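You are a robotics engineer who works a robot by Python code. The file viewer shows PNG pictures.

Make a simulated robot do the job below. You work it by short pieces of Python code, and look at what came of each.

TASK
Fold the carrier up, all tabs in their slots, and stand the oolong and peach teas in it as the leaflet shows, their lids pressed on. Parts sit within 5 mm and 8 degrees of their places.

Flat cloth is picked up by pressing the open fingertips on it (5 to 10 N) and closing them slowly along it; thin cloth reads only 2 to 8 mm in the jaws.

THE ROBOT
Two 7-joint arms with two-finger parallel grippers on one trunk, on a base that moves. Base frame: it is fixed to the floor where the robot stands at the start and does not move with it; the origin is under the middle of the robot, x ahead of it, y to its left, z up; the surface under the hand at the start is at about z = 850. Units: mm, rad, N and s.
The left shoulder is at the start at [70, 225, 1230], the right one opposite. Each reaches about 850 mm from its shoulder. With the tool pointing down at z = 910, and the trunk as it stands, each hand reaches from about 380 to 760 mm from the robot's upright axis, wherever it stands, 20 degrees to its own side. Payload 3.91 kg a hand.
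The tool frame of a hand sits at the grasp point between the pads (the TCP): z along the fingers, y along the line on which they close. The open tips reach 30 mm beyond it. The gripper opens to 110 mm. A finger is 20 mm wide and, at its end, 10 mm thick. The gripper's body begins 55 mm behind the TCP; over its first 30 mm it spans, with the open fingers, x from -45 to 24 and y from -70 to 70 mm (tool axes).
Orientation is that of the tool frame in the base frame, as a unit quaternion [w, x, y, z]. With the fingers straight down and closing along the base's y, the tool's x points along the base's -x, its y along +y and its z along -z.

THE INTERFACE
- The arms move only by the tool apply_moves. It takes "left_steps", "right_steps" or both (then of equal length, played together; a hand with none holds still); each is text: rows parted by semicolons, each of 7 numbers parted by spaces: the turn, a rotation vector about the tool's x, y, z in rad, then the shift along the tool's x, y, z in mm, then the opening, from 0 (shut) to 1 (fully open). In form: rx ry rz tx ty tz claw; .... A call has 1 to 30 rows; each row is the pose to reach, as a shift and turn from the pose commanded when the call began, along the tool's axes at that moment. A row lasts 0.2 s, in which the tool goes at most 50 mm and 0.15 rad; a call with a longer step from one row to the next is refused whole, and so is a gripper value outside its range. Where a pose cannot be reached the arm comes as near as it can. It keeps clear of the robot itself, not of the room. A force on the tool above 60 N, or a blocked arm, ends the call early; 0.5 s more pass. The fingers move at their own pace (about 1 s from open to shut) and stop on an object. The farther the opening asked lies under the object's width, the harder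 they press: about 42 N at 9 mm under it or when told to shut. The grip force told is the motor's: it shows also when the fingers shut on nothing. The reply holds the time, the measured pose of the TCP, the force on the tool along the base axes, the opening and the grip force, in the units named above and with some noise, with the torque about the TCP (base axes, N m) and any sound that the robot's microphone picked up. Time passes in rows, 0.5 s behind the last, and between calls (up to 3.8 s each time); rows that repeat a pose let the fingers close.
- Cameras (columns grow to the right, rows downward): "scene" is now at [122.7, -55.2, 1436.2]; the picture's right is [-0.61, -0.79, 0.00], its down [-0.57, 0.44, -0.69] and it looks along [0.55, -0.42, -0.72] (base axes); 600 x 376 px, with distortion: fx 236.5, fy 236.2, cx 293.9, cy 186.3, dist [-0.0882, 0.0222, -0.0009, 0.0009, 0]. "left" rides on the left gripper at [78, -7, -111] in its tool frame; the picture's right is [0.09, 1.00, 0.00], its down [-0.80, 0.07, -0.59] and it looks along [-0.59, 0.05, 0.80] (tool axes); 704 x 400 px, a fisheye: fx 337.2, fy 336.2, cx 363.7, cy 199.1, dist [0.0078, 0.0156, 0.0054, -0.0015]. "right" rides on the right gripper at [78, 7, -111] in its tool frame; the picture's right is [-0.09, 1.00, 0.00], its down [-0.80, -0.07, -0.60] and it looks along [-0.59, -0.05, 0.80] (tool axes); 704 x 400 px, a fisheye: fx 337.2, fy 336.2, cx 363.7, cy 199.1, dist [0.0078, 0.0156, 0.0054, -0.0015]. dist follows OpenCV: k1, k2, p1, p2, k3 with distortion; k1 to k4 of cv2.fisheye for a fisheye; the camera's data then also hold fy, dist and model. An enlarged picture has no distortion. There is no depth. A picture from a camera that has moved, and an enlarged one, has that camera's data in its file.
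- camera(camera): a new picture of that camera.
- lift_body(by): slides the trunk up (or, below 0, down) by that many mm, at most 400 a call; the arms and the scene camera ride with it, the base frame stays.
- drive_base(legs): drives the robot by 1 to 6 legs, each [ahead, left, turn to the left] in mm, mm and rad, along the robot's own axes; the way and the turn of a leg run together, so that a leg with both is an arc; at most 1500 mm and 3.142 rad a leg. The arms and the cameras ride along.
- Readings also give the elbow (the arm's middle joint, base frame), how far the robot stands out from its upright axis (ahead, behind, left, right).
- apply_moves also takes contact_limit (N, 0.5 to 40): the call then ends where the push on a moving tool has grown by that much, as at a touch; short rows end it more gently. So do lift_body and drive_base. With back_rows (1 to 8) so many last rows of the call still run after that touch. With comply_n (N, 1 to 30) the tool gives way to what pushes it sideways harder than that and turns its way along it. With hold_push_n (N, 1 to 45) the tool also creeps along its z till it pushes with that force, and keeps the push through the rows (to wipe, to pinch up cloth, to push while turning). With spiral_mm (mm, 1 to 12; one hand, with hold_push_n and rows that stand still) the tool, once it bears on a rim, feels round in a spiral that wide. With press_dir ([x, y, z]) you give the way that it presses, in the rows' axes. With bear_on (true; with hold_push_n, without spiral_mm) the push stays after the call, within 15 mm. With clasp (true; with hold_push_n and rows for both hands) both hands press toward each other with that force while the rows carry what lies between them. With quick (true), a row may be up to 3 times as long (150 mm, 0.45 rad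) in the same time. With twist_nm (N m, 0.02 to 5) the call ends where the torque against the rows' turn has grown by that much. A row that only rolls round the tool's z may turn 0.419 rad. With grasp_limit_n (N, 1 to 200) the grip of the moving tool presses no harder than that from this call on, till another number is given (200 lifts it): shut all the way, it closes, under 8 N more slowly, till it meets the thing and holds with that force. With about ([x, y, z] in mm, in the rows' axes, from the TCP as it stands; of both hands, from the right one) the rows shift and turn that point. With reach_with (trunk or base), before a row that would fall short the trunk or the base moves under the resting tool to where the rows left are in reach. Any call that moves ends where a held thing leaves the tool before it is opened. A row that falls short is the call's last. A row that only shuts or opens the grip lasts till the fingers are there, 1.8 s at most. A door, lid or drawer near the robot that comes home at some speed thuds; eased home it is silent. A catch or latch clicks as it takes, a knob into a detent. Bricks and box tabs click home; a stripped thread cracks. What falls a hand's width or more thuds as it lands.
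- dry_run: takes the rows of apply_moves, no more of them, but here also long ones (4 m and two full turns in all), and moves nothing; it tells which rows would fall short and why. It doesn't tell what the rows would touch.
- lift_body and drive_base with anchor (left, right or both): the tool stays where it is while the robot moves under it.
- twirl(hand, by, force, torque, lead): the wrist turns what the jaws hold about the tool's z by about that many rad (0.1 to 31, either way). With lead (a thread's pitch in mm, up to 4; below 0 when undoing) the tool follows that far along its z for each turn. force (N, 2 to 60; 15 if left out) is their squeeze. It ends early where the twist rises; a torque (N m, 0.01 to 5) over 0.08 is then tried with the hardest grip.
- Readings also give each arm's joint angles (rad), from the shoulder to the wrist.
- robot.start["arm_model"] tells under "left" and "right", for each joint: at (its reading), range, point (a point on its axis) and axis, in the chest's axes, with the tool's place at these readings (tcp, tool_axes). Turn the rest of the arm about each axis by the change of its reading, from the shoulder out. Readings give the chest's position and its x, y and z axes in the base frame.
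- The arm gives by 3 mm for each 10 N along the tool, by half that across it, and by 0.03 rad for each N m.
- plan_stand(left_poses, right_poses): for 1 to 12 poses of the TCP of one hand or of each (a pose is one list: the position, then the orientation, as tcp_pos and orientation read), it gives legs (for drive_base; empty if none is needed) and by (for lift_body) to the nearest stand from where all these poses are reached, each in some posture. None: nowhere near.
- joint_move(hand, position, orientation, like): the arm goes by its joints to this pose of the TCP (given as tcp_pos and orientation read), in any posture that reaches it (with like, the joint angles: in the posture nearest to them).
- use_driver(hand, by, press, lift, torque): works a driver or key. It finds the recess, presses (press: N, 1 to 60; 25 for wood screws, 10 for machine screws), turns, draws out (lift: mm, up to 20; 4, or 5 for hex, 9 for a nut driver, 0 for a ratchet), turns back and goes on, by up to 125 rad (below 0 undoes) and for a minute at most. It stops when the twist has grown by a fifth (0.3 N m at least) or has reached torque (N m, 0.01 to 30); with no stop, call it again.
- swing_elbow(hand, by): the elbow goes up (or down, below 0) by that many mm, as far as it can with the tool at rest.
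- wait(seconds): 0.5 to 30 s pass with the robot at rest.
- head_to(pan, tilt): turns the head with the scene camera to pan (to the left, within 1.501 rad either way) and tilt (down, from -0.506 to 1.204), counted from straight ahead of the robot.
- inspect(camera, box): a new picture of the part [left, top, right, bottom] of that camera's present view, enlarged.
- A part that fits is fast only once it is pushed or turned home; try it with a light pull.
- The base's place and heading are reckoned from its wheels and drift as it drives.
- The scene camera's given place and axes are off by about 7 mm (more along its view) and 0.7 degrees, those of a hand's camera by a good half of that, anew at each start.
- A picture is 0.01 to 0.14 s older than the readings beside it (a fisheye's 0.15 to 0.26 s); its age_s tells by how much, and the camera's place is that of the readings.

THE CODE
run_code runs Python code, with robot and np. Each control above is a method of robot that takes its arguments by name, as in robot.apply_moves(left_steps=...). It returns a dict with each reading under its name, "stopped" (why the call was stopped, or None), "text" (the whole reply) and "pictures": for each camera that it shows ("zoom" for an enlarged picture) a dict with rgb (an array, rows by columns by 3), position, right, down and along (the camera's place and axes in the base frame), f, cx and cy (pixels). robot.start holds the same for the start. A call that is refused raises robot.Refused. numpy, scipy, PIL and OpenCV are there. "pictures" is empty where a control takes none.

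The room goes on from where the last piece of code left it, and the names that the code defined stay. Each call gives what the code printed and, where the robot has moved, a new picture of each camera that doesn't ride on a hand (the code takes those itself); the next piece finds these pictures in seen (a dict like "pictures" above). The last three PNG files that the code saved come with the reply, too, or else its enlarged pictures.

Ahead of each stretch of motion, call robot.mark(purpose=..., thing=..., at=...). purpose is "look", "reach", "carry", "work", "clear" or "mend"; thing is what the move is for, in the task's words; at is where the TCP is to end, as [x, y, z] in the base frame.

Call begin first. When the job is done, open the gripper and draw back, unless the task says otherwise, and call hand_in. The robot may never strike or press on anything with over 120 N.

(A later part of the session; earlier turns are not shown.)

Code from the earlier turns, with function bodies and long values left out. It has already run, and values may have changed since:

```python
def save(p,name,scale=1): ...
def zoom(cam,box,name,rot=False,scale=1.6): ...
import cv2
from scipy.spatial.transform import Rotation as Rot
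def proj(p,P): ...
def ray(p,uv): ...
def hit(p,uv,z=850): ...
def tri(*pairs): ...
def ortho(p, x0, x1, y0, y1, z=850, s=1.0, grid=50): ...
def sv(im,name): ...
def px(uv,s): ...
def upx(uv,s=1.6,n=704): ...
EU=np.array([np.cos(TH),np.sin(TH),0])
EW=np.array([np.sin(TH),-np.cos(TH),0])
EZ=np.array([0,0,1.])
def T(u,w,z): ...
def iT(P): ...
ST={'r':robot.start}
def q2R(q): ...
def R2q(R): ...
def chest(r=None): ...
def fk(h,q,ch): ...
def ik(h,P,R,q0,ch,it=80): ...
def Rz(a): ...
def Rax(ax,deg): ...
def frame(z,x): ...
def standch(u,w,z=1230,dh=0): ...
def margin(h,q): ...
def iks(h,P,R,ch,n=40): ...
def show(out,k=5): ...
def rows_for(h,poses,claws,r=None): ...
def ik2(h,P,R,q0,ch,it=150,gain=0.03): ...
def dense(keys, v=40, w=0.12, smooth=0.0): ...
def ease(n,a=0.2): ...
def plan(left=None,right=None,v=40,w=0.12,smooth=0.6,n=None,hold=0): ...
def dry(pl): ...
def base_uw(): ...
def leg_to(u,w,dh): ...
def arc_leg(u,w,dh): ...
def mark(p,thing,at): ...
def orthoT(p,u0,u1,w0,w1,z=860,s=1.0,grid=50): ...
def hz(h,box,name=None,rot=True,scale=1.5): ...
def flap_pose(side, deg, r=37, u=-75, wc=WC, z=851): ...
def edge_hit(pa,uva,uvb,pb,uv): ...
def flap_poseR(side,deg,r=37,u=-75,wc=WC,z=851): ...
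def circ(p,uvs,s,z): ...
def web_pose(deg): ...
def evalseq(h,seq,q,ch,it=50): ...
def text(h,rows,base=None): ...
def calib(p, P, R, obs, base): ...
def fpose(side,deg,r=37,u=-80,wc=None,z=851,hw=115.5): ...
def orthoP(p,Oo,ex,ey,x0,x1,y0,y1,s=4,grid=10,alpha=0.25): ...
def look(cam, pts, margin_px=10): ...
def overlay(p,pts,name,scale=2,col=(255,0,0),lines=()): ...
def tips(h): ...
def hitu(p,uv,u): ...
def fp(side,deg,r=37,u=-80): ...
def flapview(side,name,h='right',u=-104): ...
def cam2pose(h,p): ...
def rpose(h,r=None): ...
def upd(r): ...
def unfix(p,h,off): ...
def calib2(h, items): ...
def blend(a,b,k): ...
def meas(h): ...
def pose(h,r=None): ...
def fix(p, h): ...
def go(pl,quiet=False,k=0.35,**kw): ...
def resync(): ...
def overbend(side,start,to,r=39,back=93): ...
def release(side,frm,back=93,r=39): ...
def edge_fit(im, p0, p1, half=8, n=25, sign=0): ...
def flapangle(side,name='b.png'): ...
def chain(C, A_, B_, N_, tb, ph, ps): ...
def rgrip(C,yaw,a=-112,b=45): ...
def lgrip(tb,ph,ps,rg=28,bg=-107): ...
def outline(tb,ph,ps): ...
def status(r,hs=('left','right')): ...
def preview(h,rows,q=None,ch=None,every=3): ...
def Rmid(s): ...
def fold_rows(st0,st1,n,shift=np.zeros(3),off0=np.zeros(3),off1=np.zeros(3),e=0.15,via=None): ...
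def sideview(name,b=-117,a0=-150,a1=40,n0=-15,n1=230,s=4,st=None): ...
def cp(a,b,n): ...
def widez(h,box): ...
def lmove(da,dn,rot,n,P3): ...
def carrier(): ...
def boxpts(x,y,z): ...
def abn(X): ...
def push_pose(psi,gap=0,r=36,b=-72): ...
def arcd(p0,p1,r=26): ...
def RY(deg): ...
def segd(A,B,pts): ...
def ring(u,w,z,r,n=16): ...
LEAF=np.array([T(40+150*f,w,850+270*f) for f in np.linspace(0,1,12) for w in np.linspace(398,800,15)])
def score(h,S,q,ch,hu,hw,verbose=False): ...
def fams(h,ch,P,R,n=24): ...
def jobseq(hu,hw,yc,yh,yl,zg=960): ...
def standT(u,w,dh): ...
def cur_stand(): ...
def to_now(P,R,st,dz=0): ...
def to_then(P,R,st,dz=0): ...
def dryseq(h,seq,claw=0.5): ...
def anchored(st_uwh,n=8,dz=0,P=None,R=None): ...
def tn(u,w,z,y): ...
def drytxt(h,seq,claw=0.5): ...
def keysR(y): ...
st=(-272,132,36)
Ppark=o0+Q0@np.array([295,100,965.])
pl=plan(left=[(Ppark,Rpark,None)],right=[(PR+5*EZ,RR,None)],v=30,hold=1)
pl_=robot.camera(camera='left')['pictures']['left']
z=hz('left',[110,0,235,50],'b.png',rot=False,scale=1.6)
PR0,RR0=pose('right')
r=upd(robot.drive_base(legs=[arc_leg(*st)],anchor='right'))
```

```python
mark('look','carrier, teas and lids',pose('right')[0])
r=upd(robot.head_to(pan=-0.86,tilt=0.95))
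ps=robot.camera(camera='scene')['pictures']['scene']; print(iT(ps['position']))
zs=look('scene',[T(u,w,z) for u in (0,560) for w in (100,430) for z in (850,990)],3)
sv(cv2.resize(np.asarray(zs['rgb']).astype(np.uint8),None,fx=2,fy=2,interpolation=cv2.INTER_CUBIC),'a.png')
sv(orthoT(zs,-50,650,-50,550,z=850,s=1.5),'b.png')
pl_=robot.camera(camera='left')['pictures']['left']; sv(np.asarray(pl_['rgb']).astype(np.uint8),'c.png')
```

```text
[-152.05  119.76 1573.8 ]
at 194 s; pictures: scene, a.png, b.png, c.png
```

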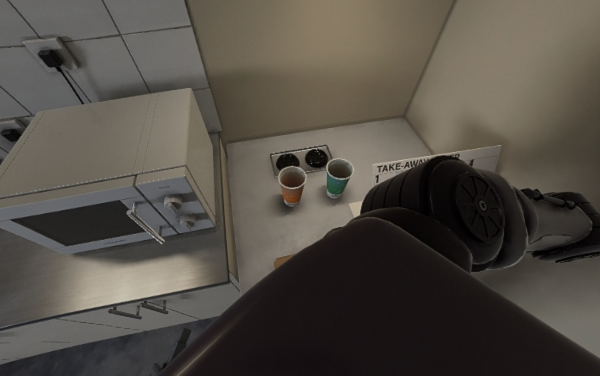

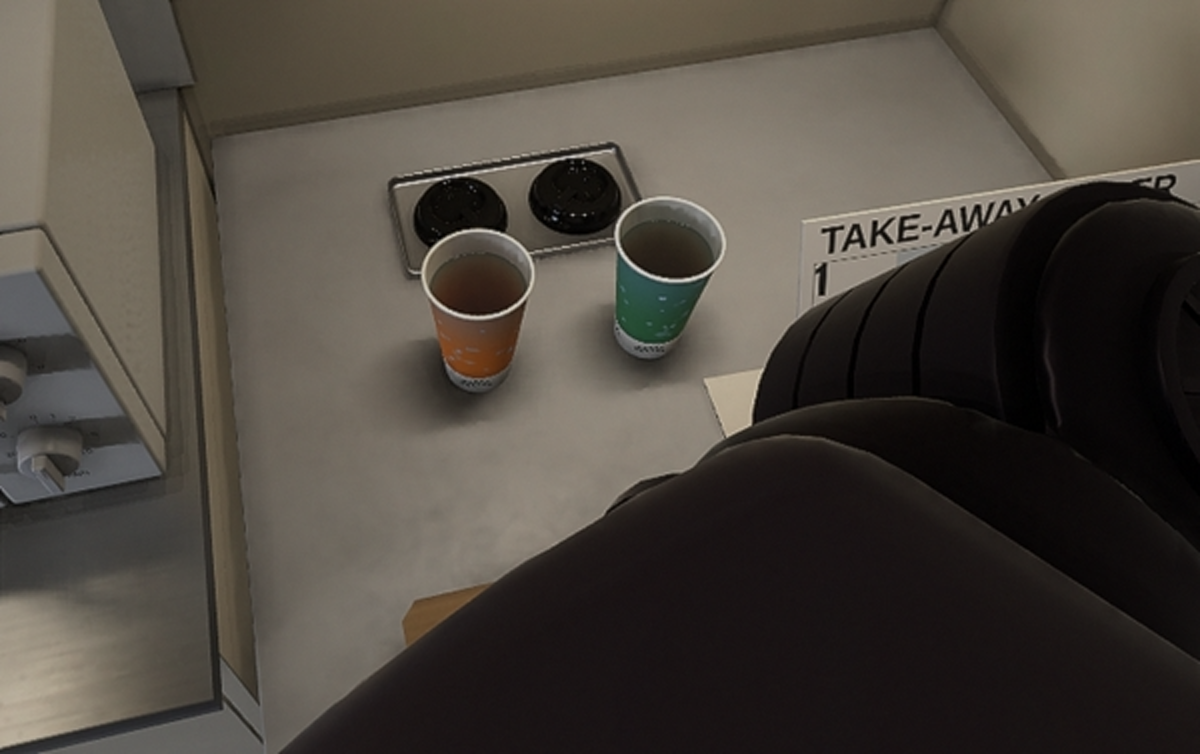

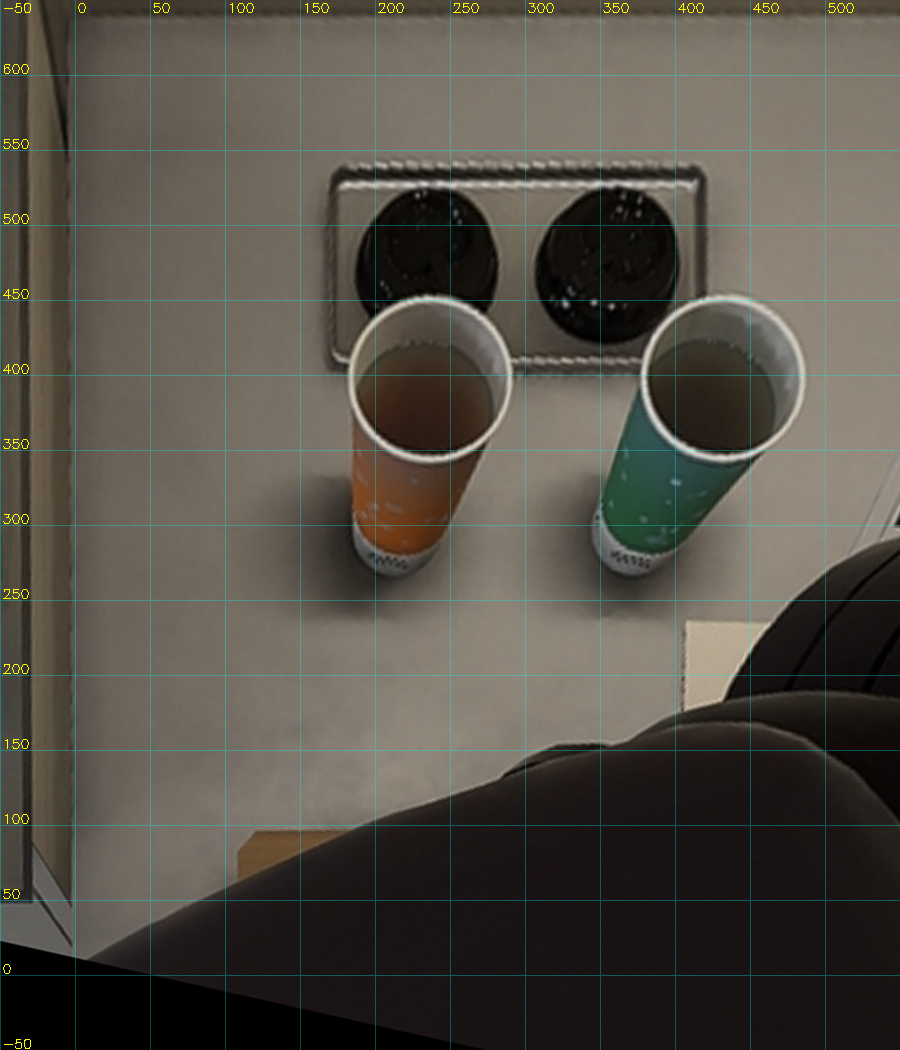

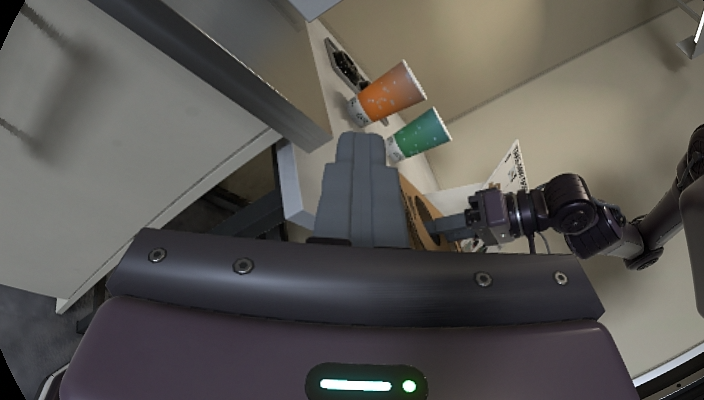

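```python
zs0=zs; zl0=look('left',[T(u,w,z) for u in (250,530) for w in (165,420) for z in (850,990)],5)
PR,RR=pose('right'); print(iT(PR))
RRn=Rz(np.radians(-0.8))@RR
P1=T(152,200,922); P2=T(152,200,916.5)
pl=plan(right=[(T(30,240,924),RR,None),(T(145,202,924),RRn,None),(P2,RRn,None)],v=22,smooth=0.4,hold=1)
r=dry(pl)
mark('carry','folded carrier',P2)
if 'every row' in r['text']:
    r=go(pl,k=0.4)
    p=fix(robot.camera(camera='right')['pictures']['right'],'right'); sv(np.asarray(p['rgb']).astype(np.uint8),'a.png')
    z=look('left',[T(u,w,z) for u in (80,220) for w in (70,330) for z in (850,1000)],5); sv(np.asarray(z['rgb']).astype(np.uint8),'b.png')
```

```text
[ 17.79 243.3  921.02]
dry(9 rows): every row is in reach
t 196.1 stopped: None
  right uwz [150.4 198.9 916.9] F [ 0.4 -0.7  1.3] M [ 0.11 -0.06 -0.04] w 37.6 g 40.8 q [-0.65  0.12  0.21  2.19 -0.38 -1.33  0.95] elb [-185.  404. 1133.]
  est {'right': array([151.5, 199.5, 916.9])}
at 196 s; pictures: scene, a.png, b.png
```

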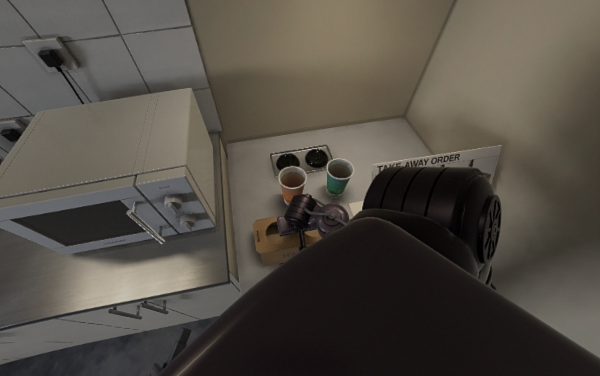

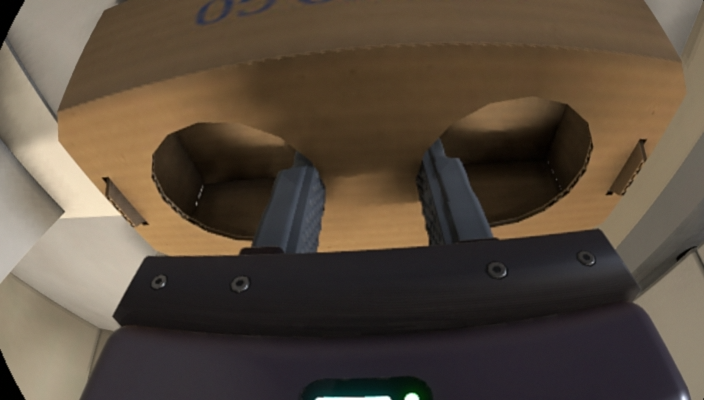

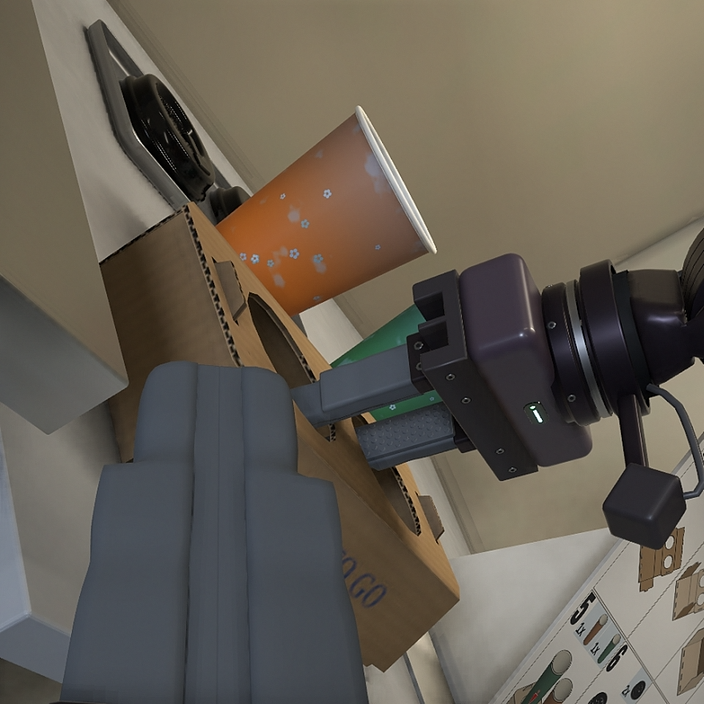

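```python
def circle3(u,w,z,r,n=72): return np.array([T(u+r*np.cos(a),w+r*np.sin(a),z) for a in np.linspace(0,2*np.pi,n+1)])
def upright(p,X,half=(80,80),s=5,grid=10):
    # view on a vertical plane through X, square to the sight line
    d=X-np.asarray(p['position']); d[2]=0; d/=np.linalg.norm(d); rt=np.cross(d,EZ)
    xs=np.arange(-half[0],half[0],1/s); ys=np.arange(half[1],-half[1],-1/s)
    Y,Xx=np.meshgrid(ys,xs,indexing='ij'); P=X+Xx[...,None]*rt+Y[...,None]*EZ
    uv=proj(p,P).astype(np.float32); im=cv2.remap(np.asarray(p['rgb']).astype(np.uint8),uv[...,0],uv[...,1],cv2.INTER_CUBIC)
    im=np.clip(255*(im/255.)**0.7,0,255).astype(np.uint8); ov=im.copy()
    if grid:
        for x in np.arange(-(half[0]//grid)*grid,half[0],grid):
            c=int(round((x+half[0])*s)); cv2.line(ov,(c,0),(c,im.shape[0]),(0,255,255),1)
            for I in (im,ov): cv2.putText(I,str(int(x)),(c+2,12),0,0.4,(255,255,0),1)
        for zz in np.arange(np.ceil((X[2]-half[1])/grid)*grid,X[2]+half[1],grid):
            c=int(round((X[2]+half[1]-zz)*s)); cv2.line(ov,(0,c),(im.shape[1],c),(0,255,255),1)
            for I in (im,ov): cv2.putText(I,str(int(zz)),(2,c-2),0,0.4,(255,255,0),1)
        im=cv2.addWeighted(im,0.78,ov,0.22,0)
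    return im,np.array([rt@EU,rt@EW])
pr=fix(robot.camera(camera='right')['pictures']['right'],'right')
sv(orthoT(pr,80,230,60,340,z=912,s=4,grid=10),'a.png')
sv(orthoT(zs0,230,360,150,440,z=983,s=4,grid=10),'b.png')
im1,d1=upright(zl0,T(297,214,925),(70,90)); im2,d2=upright(zl0,T(297,374,925),(70,90)); print(d1,d2)
sv(np.hstack([im1,im2]),'c.png')
```

```text
[-0.69  0.72] [-0.79  0.61]
at 196 s; pictures: a.png, b.png, c.png
```

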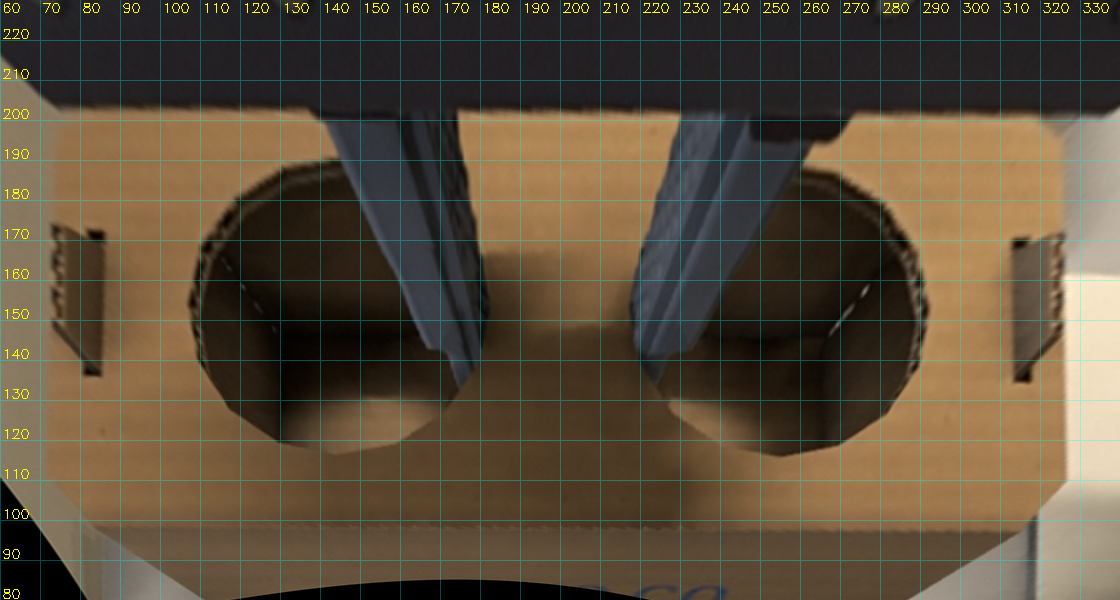

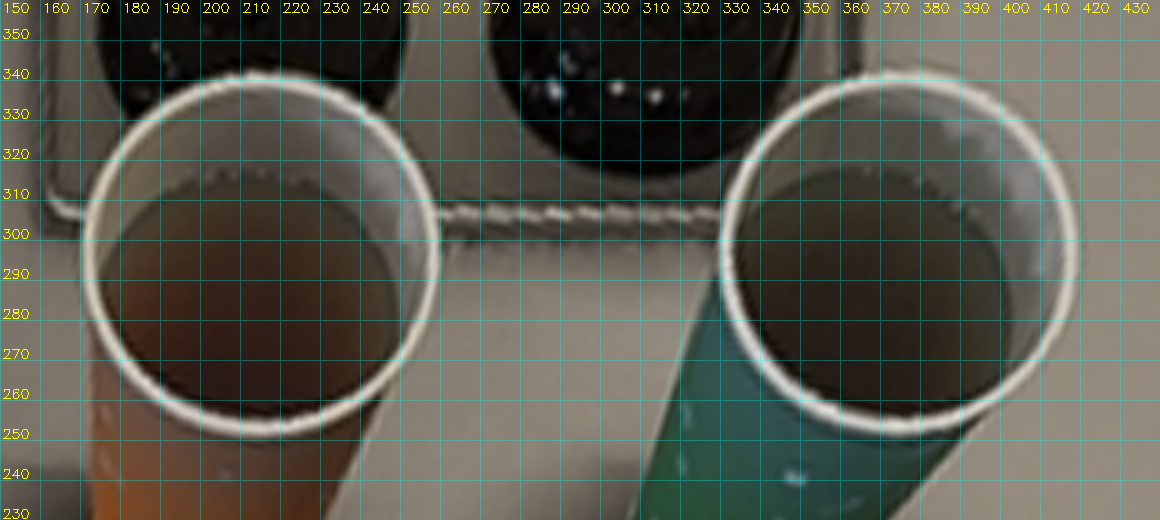

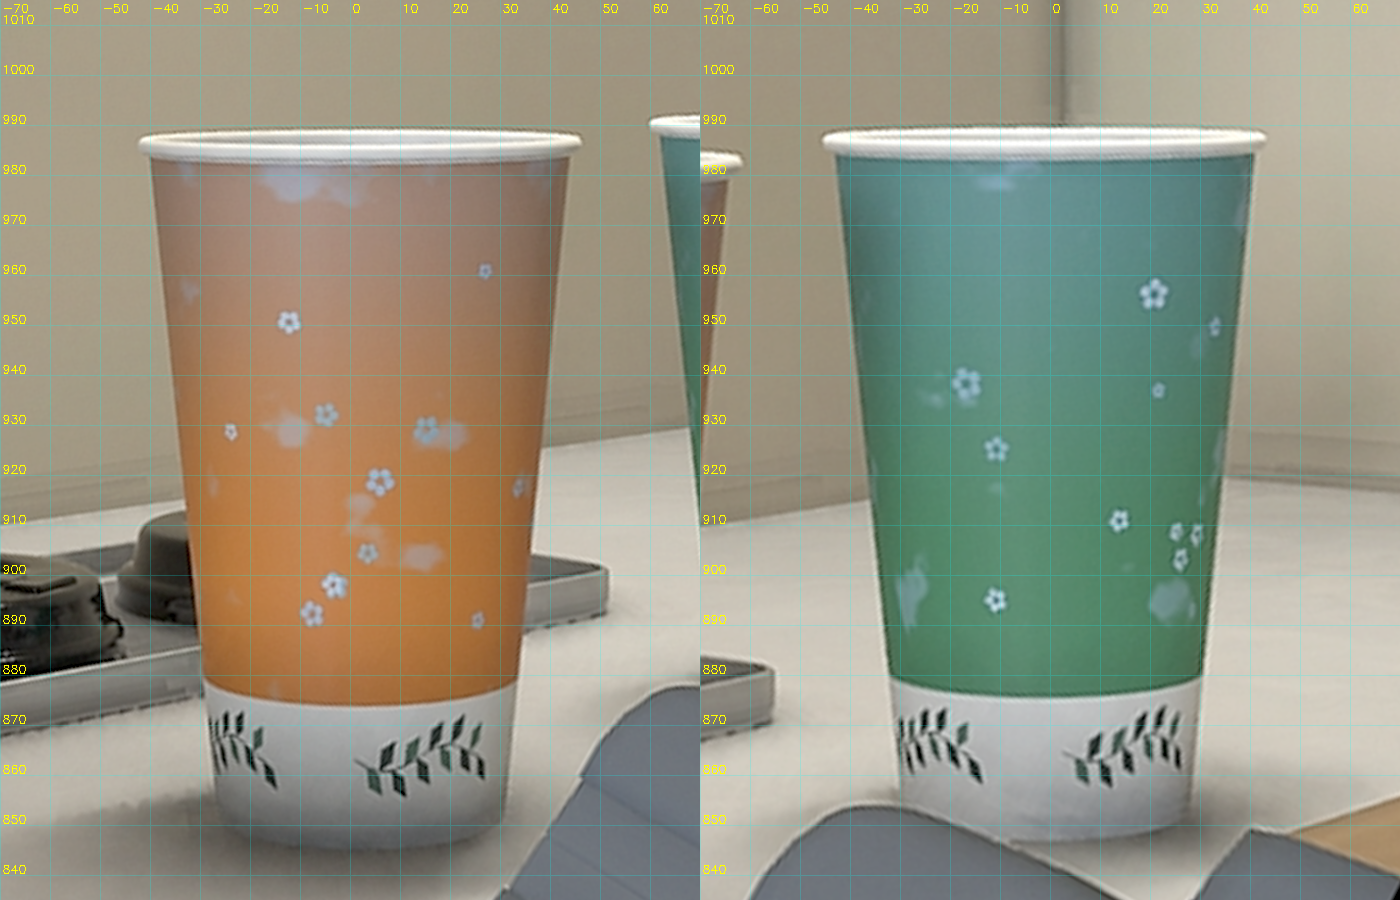

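```python
PR,RR=pose('right')
HL=np.array([153.5,144.5]); HR=np.array([152.5,254.7])
Pab=T(296,216,1026)
pl=plan(right=[(PR+45*EZ,RR,0.75),(T(185,204,1015),RY(45)@Rax(np.array([0,1.,0]),0),1.0),(T(235,210,1030),RY(75),1.0),(Pab,RY(90),1.0)],v=35,w=0.12,smooth=0.6,hold=1)
pl['right']=[(PR,RR,0.55)]+[(P,R,max(c,0.55)) for P,R,c in pl['right']]
for P,R,c in pl['right']: print(iT(P).round(),round(c,2),'tips',[iT(P+R@np.array([0,s*(c*55+12),30])).round() for s in (-1,1)])
r=dry(pl)
```

```text
[152. 200. 917.] 0.55 tips [array([159., 242., 888.]), array([159., 157., 888.])]
[152. 200. 920.] 0.55 tips [array([159., 242., 891.]), array([159., 157., 891.])]
[152. 200. 927.] 0.55 tips [array([159., 242., 898.]), array([159., 157., 898.])]
[152. 200. 938.] 0.55 tips [array([159., 242., 909.]), array([159., 157., 909.])]
[152. 200. 952.] 0.58 tips [array([159., 244., 923.]), array([159., 156., 922.])]
[154. 200. 963.] 0.76 tips [array([162., 254., 935.]), array([159., 146., 934.])]
[158. 200. 972.] 0.8 tips [array([172., 255., 943.]), array([156., 145., 942.])]
[163. 201. 979.] 0.83 tips [array([182., 256., 951.]), array([153., 145., 949.])]
[167. 202. 987.] 0.87 tips [array([193., 257., 959.]), array([150., 145., 956.])]
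[172. 202. 995.] 0.9 tips [array([204., 256., 966.]), array([146., 147., 963.])]
[ 177.  203. 1002.] 0.94 tips [array([214., 255., 973.]), array([143., 150., 971.])]
[ 182.  204. 1010.] 0.98 tips [array([225., 253., 980.]), array([140., 153., 979.])]
[ 189.  205. 1016.] 1.0 tips [array([238., 250., 986.]), array([140., 159., 986.])]
[ 200.  206. 1019.] 1.0 tips [array([254., 245., 989.]), array([146., 166., 989.])]
[ 211.  207. 1023.] 1.0 tips [array([269., 240., 993.]), array([153., 174., 993.])]
[ 222.  208. 1026.] 1.0 tips [array([284., 234., 996.]), array([160., 183., 996.])]
[ 236.  210. 1029.] 1.0 tips [array([301., 229., 999.]), array([172., 192., 999.])]
[ 257.  212. 1028.] 1.0 tips [array([324., 223., 998.]), array([191., 201., 998.])]
[ 277.  214. 1027.] 1.0 tips [array([344., 220., 997.]), array([210., 209., 997.])]
[ 290.  215. 1026.] 1.0 tips [array([357., 217., 996.]), array([223., 214., 996.])]
[ 296.  216. 1026.] 1.0 tips [array([363., 216., 996.]), array([229., 216., 996.])]
[ 296.  216. 1026.] 1.0 tips [array([363., 216., 996.]), array([229., 216., 996.])]
dry(22 rows): right hand would fall short: row 9, 10, 11, 12, 13, 14, 15, 16, 17, 18, 19, 20, 21, 22 (row 9: the arm would meet the robot's body; short by 4.0 mm and 0.052 rad; another posture of the arm reaches the last pose; with reach_with the robot looks for a place from which the rows are in reach)
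at 196 s; pictures: scene
```

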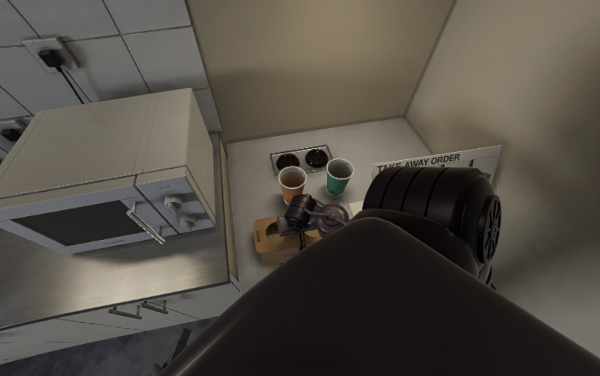

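```python
PR,RR=pose('right')
def tw(u,w,z,y): return (T(u,w,z),RY(y))
def keysJ(y,zg=965):
    zh=zg+74
    return [(296,216,1028,y),(296,216,zg,y),(296,216,zh,y),(152,255,zh,y),(152,255,zg,y),(152,255,1028,y),(297,375,1028,y),(297,375,zg,y),(297,375,zh,y),(280,200,zh,y),(153,145,zh,y),(153,145,zg,y),(153,145,1028,y),(330,200,1020,y),(474,235,883,y),(330,200,1030,y),(153,145,1030,y),(330,300,1030,y),(474,355,883,y),(330,300,1030,y),(152,255,1030,y)]
for y in (-70,-90,-110,90):
    pre=[(PR+45*EZ,RR),(PR+70*EZ,Rz(np.radians(y*0.6))@RR),(T(200,205,1022),RY(y))]
    print(y,drytxt('right',pre+[tw(*k) for k in keysJ(y)],1.0)[:330])
```

```text
-70 right hand would fall short: row 6, 7, 10, 12, 13, 14, 20, 21, 24 (row 6: joint 6 at its end (1 is at the shoulder); short by 13.0 mm and 0.0 rad; another posture of the arm reaches the last pose; with reach_with the robot looks for a place from which the rows are in reach)
-90 right hand would fall short: row 6, 7, 10, 12, 13, 14, 20, 21, 24 (row 6: joint 6 at its end (1 is at the shoulder); short by 12.0 mm and 0.0 rad; another posture of the arm reaches the last pose; with reach_with the robot looks for a place from which the rows are in reach)
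-110 right hand would fall short: row 4, 6, 7, 10, 12, 13, 14, 20, 21, 24 (row 4: joint 6 at its end (1 is at the shoulder); short by 49.0 mm and 0.0 rad; another posture of the arm reaches the last pose; with reach_with the robot looks for a place from which the rows are in reach)
90 every row is in reach
at 196 s; pictures: scene
```

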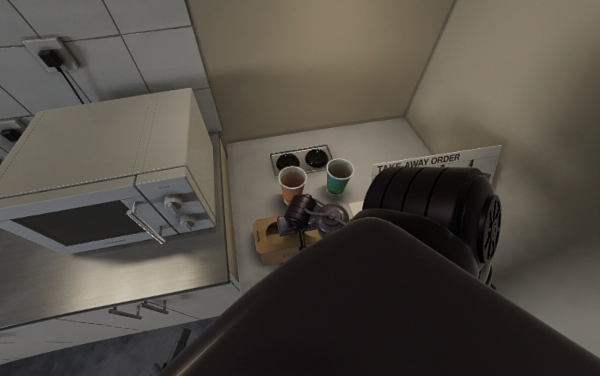

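```python
def RL_(y,lean):  # yaw y, wrist leaning toward the camera's side
    return RY(y)@Rax(np.array([0,1.,0]),-lean)
print(np.round([RL_(-55,15)[:,2]@e for e in (EU,EW,EZ)],2), np.round([RL_(-55,15)[:,0]@e for e in (EU,EW,EZ)],2))
def seqJ(DZ,y=-60,lean=15,zg=968):
    zh=zg+74; Rc=RL_(y,lean); out=[]
    for k in keysJ(y,zg)[:13]: out.append((T(*k[:3])-DZ*EZ,Rc))
    for k in keysJ(-70,zg)[13:]: out.append((T(*k[:3])-DZ*EZ,RY(k[3])))
    return out
for DZ in (0,15,25,40):
    pre=[(PR+(45-DZ)*EZ,RR),(PR+(80-DZ)*EZ,Rz(np.radians(-30))@RR),(T(200,205,1030-DZ),RL_(-60,15))]
    print(DZ,drytxt('right',pre+seqJ(DZ),1.0)[:230])
# how well does my own model foretell the elbow?
q=np.array([-1.13,0.79,-0.26,2.4,0.4,-1.08,1.1]); ch=chest()
for f in np.linspace(0,1,9): q,e,a,pts=ik2('right',T(17+135*f,243-43*f,921),RR,q,ch,14)
print(q.round(2),ST['r']['right_joint angles'])
q=np.array(ST['r']['right_joint angles'])
OB=np.vstack([LEAF])
for P,R in pre+seqJ(0):
    q,e,a,pts=ik2('right',P,R,q,ch,25); print(iT(P).round(),q.round(2),'e%.0f'%e,'elb',iT(pts[3]).round(),'leaf %.0f'%min(segd(pts[3],pts[4],OB),segd(pts[4],pts[5],OB)))
```

```text
[ 0.15  0.21 -0.97] [-0.55 -0.79 -0.26]
0 right hand would fall short: row 14, 16, 20, 21, 24 (row 14: joint 6 at its end (1 is at the shoulder); short by 126.0 mm and 0.0 rad; another posture of the arm reaches the last pose; with reach_with the robot looks for a place f
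15 right hand would fall short: row 14 (row 14: joint 6 at its end (1 is at the shoulder); short by 40.0 mm and 0.0 rad; another posture of the arm reaches the last pose; with reach_with the robot looks for a place from which the row
25 every row is in reach
40 every row is in reach
[-0.62  0.12  0.25  2.18 -0.56 -1.34  1.09] [-0.654, 0.12, 0.206, 2.189, -0.377, -1.332, 0.949]
[152. 200. 922.] [-0.64  0.1   0.23  2.19 -0.41 -1.35  0.94] e0 elb [-190.  394. 1129.] leaf 178
[152. 200. 957.] [-0.59  0.2   0.1   2.26 -0.13 -1.59  1.33] e0 elb [-162.  409. 1126.] leaf 205
[200. 205. 990.] [-0.36  0.25  0.11  2.17  0.04 -1.86  1.63] e0 elb [-102.  381. 1101.] leaf 190
[ 296.  216. 1028.] [-0.05  0.26  0.25  1.96  0.01 -1.95  1.44] e0 elb [ -28.  334. 1091.] leaf 159
[296. 216. 968.] [-0.1   0.25  0.21  1.85  0.02 -1.78  1.47] e0 elb [ -42.  340. 1090.] leaf 154
[ 296.  216. 1042.] [-0.04  0.26  0.25  1.99  0.01 -1.99  1.43] e0 elb [ -23.  332. 1092.] leaf 160
[ 152.  255. 1042.] [-0.57  0.16  0.27  2.45  0.04 -1.92  1.5 ] e0 elb [-163.  399. 1121.] leaf 208
[152. 255. 968.] [-0.63  0.18  0.2   2.29  0.04 -1.7   1.59] e0 elb [-172.  412. 1131.] leaf 189
[ 152.  255. 1028.] [-0.59  0.17  0.25  2.43  0.05 -1.88  1.52] e0 elb [-166.  403. 1124.] leaf 205
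[ 297.  375. 1028.] [-0.16  0.18  0.69  1.99  0.08 -1.84  0.95] e0 elb [ -66.  345. 1089.] leaf 84
[297. 375. 968.] [-0.2   0.14  0.66  1.87  0.09 -1.68  0.98] e0 elb [ -82.  342. 1088.] leaf 68
[ 297.  375. 1042.] [-0.15  0.19  0.7   2.01  0.08 -1.88  0.94] e0 elb [ -61.  345. 1090.] leaf 90
[ 280.  200. 1042.] [-0.06  0.29  0.17  2.02  0.09 -2.    1.45] e0 elb [ -25.  342. 1093.] leaf 165
[ 153.  145. 1042.] [-0.25  0.33 -0.14  2.3   0.07 -2.01  1.84] e14 elb [ -66.  378. 1100.] leaf 206
[153. 145. 968.] [-0.33  0.34 -0.18  2.15  0.07 -1.86  1.89] e0 elb [ -80.  393. 1105.] leaf 204
[ 153.  145. 1028.] [-0.28  0.32 -0.14  2.28  0.05 -2.01  1.86] e6 elb [ -72.  381. 1100.] leaf 208
[ 330.  200. 1020.] [ 0.15  0.12  0.41  1.77  0.14 -1.97  1.31] e0 elb [  -2.  269. 1090.] leaf 171
[474. 235. 883.] [ 0.61  0.34  0.47  0.68  0.07 -1.38  1.22] e0 elb [ 125.  254. 1162.] leaf 150
[ 330.  200. 1030.] [ 0.16  0.13  0.41  1.79  0.13 -2.    1.32] e0 elb [   1.  269. 1091.] leaf 171
[ 153.  145. 1030.] [-0.31  0.04  0.08  2.3   0.15 -2.    1.66] e0 elb [-129.  325. 1089.] leaf 241
[ 330.  300. 1030.] [ 0.12  0.15  0.65  1.81  0.13 -2.    1.08] e0 elb [  -5.  288. 1090.] leaf 115
[474. 355. 883.] [ 0.56  0.48  0.65  0.63  0.06 -1.36  1.01] e0 elb [ 131.  300. 1169.] leaf 92
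[ 330.  300. 1030.] [ 0.12  0.15  0.66  1.81  0.12 -2.    1.08] e0 elb [  -5.  288. 1090.] leaf 115
[ 152.  255. 1030.] [-0.42 -0.12  0.44  2.39  0.2  -1.97  1.22] e0 elb [-182.  313. 1100.] leaf 179
at 196 s; pictures: scene
```

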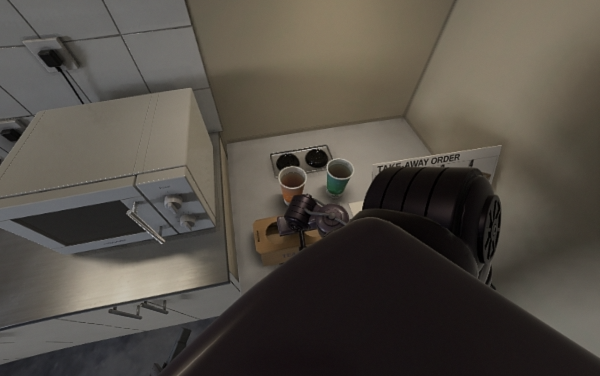

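```python
PR,RR=pose('right')
mark('clear','folded carrier',PR+40*EZ)
r=go({'right':[(PR,RR,0.6)]},k=0.2)
r=upd(robot.lift_body(by=40)); resync(); status(r)
PR,RR=pose('right')
RC1=RL_(-60,15); CO=T(296,216,983.7)
Pg=CO+8*RC1[:,2]; Pab=Pg+54*EZ
pl=plan(right=[(T(160,200,1010),Rz(np.radians(-30))@RR,0.9),(T(200,205,1036),RL_(-50,15),1.0),(Pab,RC1,1.0)],v=32,w=0.13,smooth=0.6,hold=1)
for P,R,c in pl['right']: print(iT(P).round(),round(c,2),'tips',[iT(P+R@np.array([0,s*(c*55+12),30])).round() for s in (-1,1)])
r=dry(pl)
z=look('left',[T(u,w,z) for u in (80,220) for w in (70,330) for z in (850,1000)],5); sv(np.asarray(z['rgb']).astype(np.uint8),'b.png')
```

```text
t 196.9 stopped: None
  right uwz [150.7 199.  916.4] F [0.1 0.7 0.4] M [-0.02  0.    0.02] w 65.9 g 0.0 q [-0.65  0.12  0.21  2.19 -0.38 -1.33  0.95] elb [-184.  404. 1133.]
  * left_mean force : [ 0.08  0.19 -0.14]
  * right_mean force : [ 0.01 -0.1   0.5 ]
  est {'right': array([151.4, 199.4, 917. ])}
t 198.0 stopped: None
  left uwz [ -92.5 -123.3 1005.7] F [-0.6  1.2  0.1] M [ 0.01 -0.01 -0.01] w 0.0 g 6.5 q [ 0.29  1.09 -1.66  1.8   0.64  0.62 -1.58] elb [-465. -319. 1267.]
  right uwz [152.2 199.4 955.4] F [-0.1  0.5 -0.9] M [ 0.06 -0.01  0.01] w 65.9 g 0.0 q [-0.65  0.13  0.21  2.18 -0.42 -1.33  0.99] elb [-184.  406. 1170.]
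[153. 199. 960.] 0.62 tips [array([158., 246., 931.]), array([162., 153., 931.])]
[154. 199. 969.] 0.67 tips [array([155., 249., 940.]), array([168., 152., 940.])]
[156. 200. 982.] 0.75 tips [array([149., 253., 953.]), array([177., 150., 953.])]
[158. 200. 995.] 0.82 tips [array([143., 255., 966.]), array([186., 150., 966.])]
[ 162.  200. 1008.] 0.89 tips [array([139., 257., 979.]), array([198., 151., 978.])]
[ 173.  202. 1018.] 0.93 tips [array([141., 257., 989.]), array([217., 155., 989.])]
[ 188.  203. 1028.] 0.97 tips [array([148., 256., 999.]), array([238., 162., 998.])]
[ 207.  206. 1034.] 1.0 tips [array([ 160.,  255., 1005.]), array([ 264.,  169., 1005.])]
[ 235.  210. 1034.] 1.0 tips [array([ 186.,  256., 1005.]), array([ 293.,  176., 1005.])]
[ 265.  214. 1032.] 1.0 tips [array([ 214.,  257., 1003.]), array([ 326.,  183., 1003.])]
[ 288.  217. 1031.] 1.0 tips [array([ 234.,  258., 1002.]), array([ 349.,  189., 1002.])]
[ 297.  218. 1030.] 1.0 tips [array([ 243.,  258., 1001.]), array([ 359.,  191., 1001.])]
[ 297.  218. 1030.] 1.0 tips [array([ 243.,  258., 1001.]), array([ 359.,  191., 1001.])]
dry(13 rows): every row is in reach
at 198 s; pictures: scene, b.png
```

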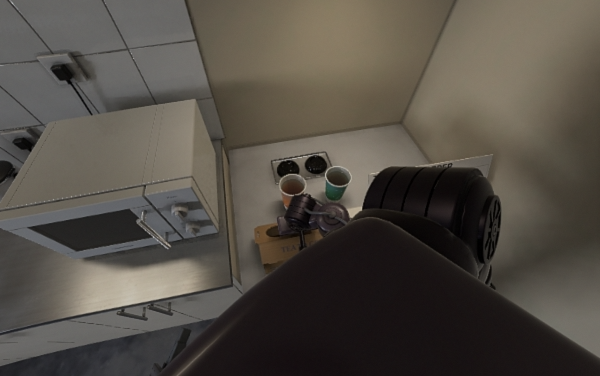

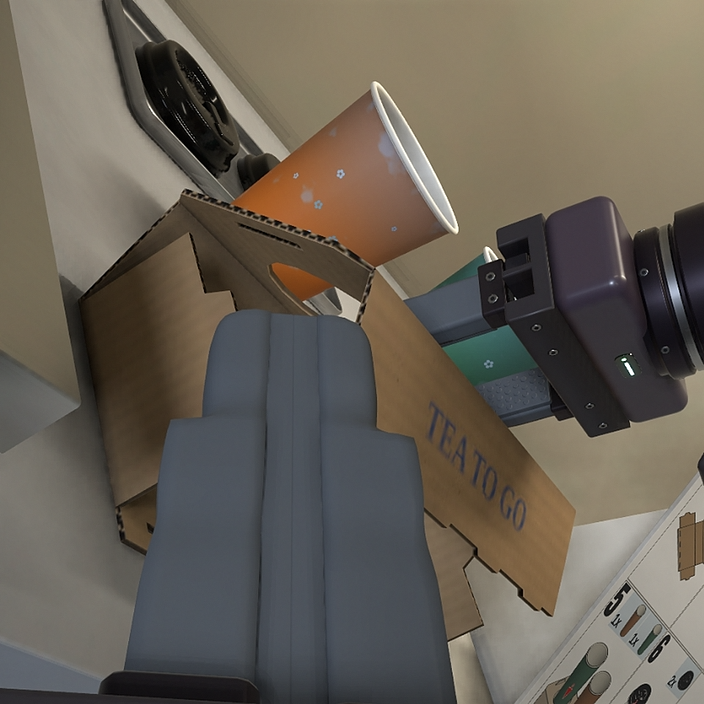

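```python
print(ST['r']['text'][-500:])
pr=fix(robot.camera(camera='right')['pictures']['right'],'right'); sv(cv2.resize(np.asarray(pr['rgb']).astype(np.uint8),None,fx=1.8,fy=1.8,interpolation=cv2.INTER_CUBIC),'a.png')
zs=look('scene',[T(u,w,z) for u in (50,260) for w in (50,350) for z in (850,990)],3)
sv(cv2.resize(np.asarray(zs['rgb']).astype(np.uint8),None,fx=2,fy=2,interpolation=cv2.INTER_CUBIC),'b.png')
zl=look('left',[T(u,w,z) for u in (60,240) for w in (70,330) for z in (850,1000)],5)
im,d=upright(zl,T(150,150,930),(140,100),s=4.5,grid=0); sv(im,'c.png')
```

```text
[-0.2, -0.5, -0.9]
right_ft_torque: [0.06, 0.0, 0.01]
right_gripper_width: 65.9
right_grasp_force: 0.0
right_joint angles: [-0.651, 0.127, 0.213, 2.185, -0.417, -1.332, 0.988]
right_elbow: [49.0, -339.2, 1170.3]
trunk travel left (down, up): [-914.0, 26.0]
robot x, y, heading: [28.1, -54.6, 0.414]
stands out: [339.0, 265.0, 551.0, 355.0]
chest position: [28.4, -53.3, 1418.9]
chest axes: [[0.9142, 0.4052, -0.0015], [-0.4052, 0.9142, -0.0004], [0.0012, 0.001, 1.0]]
head pan, tilt: [-0.862, 0.949]
at 198 s; pictures: a.png, b.png, c.png
```

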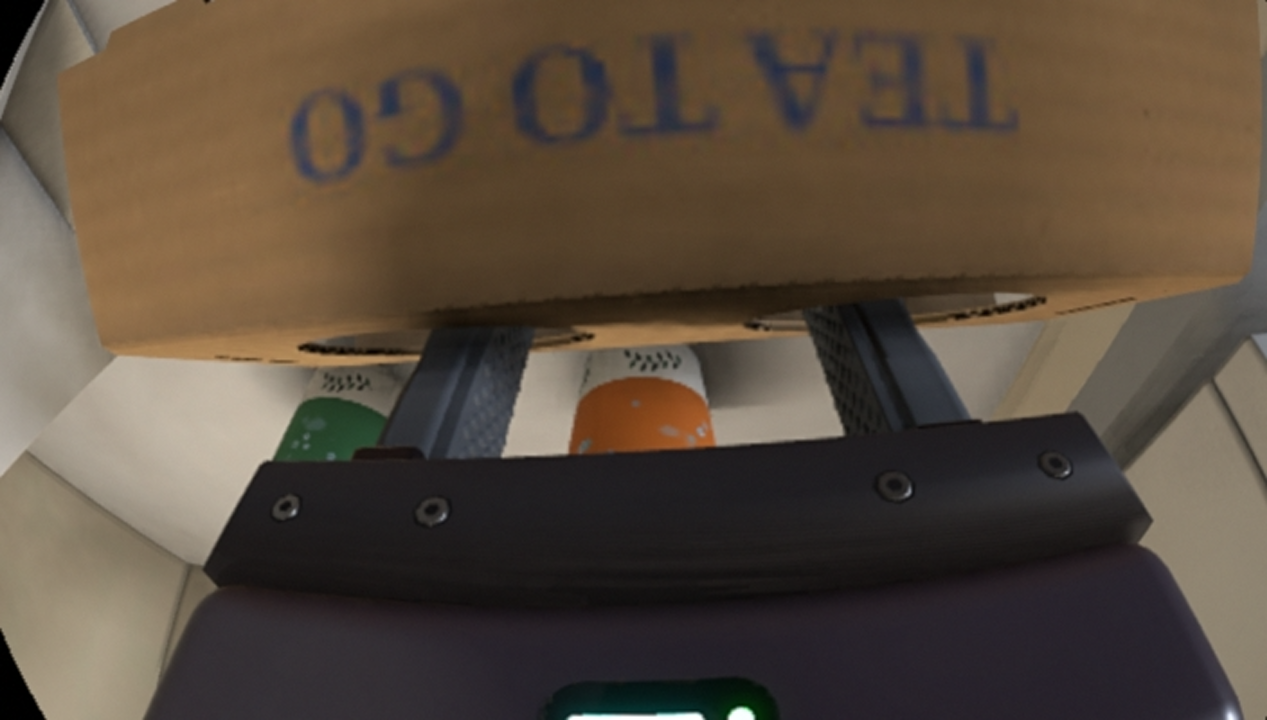

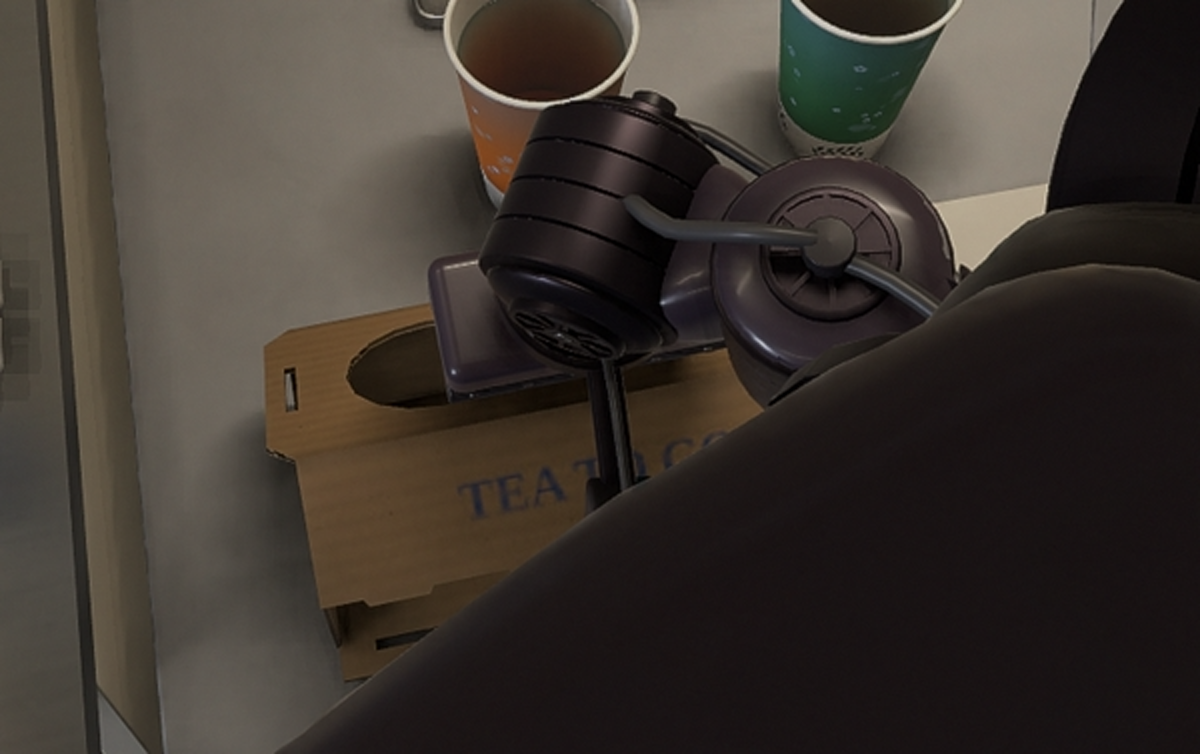

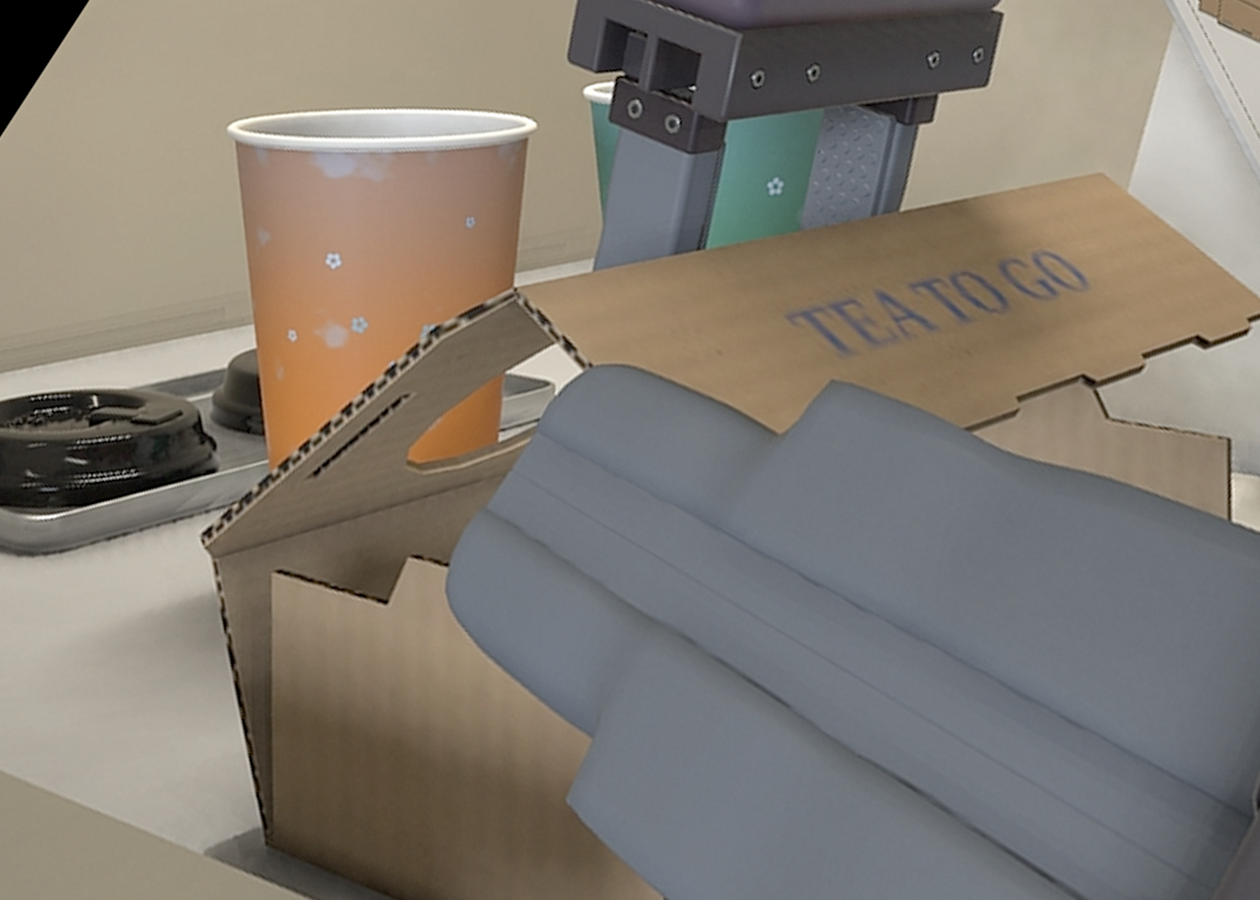

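```python
zz=widez('right',[200,0,530,200]); pn=fix(robot.camera(camera='right')['pictures']['right'],'right')
raw=robot.inspect(camera='right',box=[200,0,530,200])['pictures']['zoom']; rawf=robot.camera(camera='right')['pictures']['right']
print([ (k,np.round(raw[k],3)) for k in raw if k!='rgb']); print([ (k,rawf[k]) for k in rawf if k!='rgb'])
H,W=raw['rgb'].shape[:2]; yy,xx=np.mgrid[0:H,0:W]
D=((xx-raw['cx'])/raw['f'])[...,None]*np.array(raw['right'])+((yy-raw['cy'])/raw['f'])[...,None]*np.array(raw['down'])+np.array(raw['along'])
uv=proj(rawf,np.array(rawf['position'])+D*100).astype(np.float32)
sv(cv2.remap(np.asarray(p['rgb']).astype(np.uint8),uv[...,0],uv[...,1],cv2.INTER_CUBIC),'a.png')
sv(orthoT(zs,50,260,40,340,z=852,s=4,grid=10),'b.png')
sv(orthoP(zl,T(0,82.5,0),EU,EZ,40,250,840,990,5),'c.png')
```

```text
[('position', array([ 324.2, -181.3, 1045.8])), ('right', array([0.31, 0.95, 0.02])), ('down', array([ 0.6 , -0.21,  0.77])), ('along', array([ 0.74, -0.23, -0.64])), ('f', np.float64(581.2)), ('cx', np.float64(348.6)), ('cy', np.float64(564.3)), ('age_s', np.float64(0.242))]
[('position', array([ 324.2, -181.3, 1045.8])), ('right', array([0.31, 0.95, 0.02])), ('down', array([ 0.6 , -0.21,  0.77])), ('along', array([ 0.74, -0.23, -0.64])), ('f', 337.2), ('cx', 363.7), ('cy', 199.1), ('fy', 336.2), ('dist', array([ 0.01,  0.02,  0.01, -0.  ])), ('model', 'fisheye'), ('age_s', 0.242)]
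at 198 s; pictures: a.png, b.png, c.png
```

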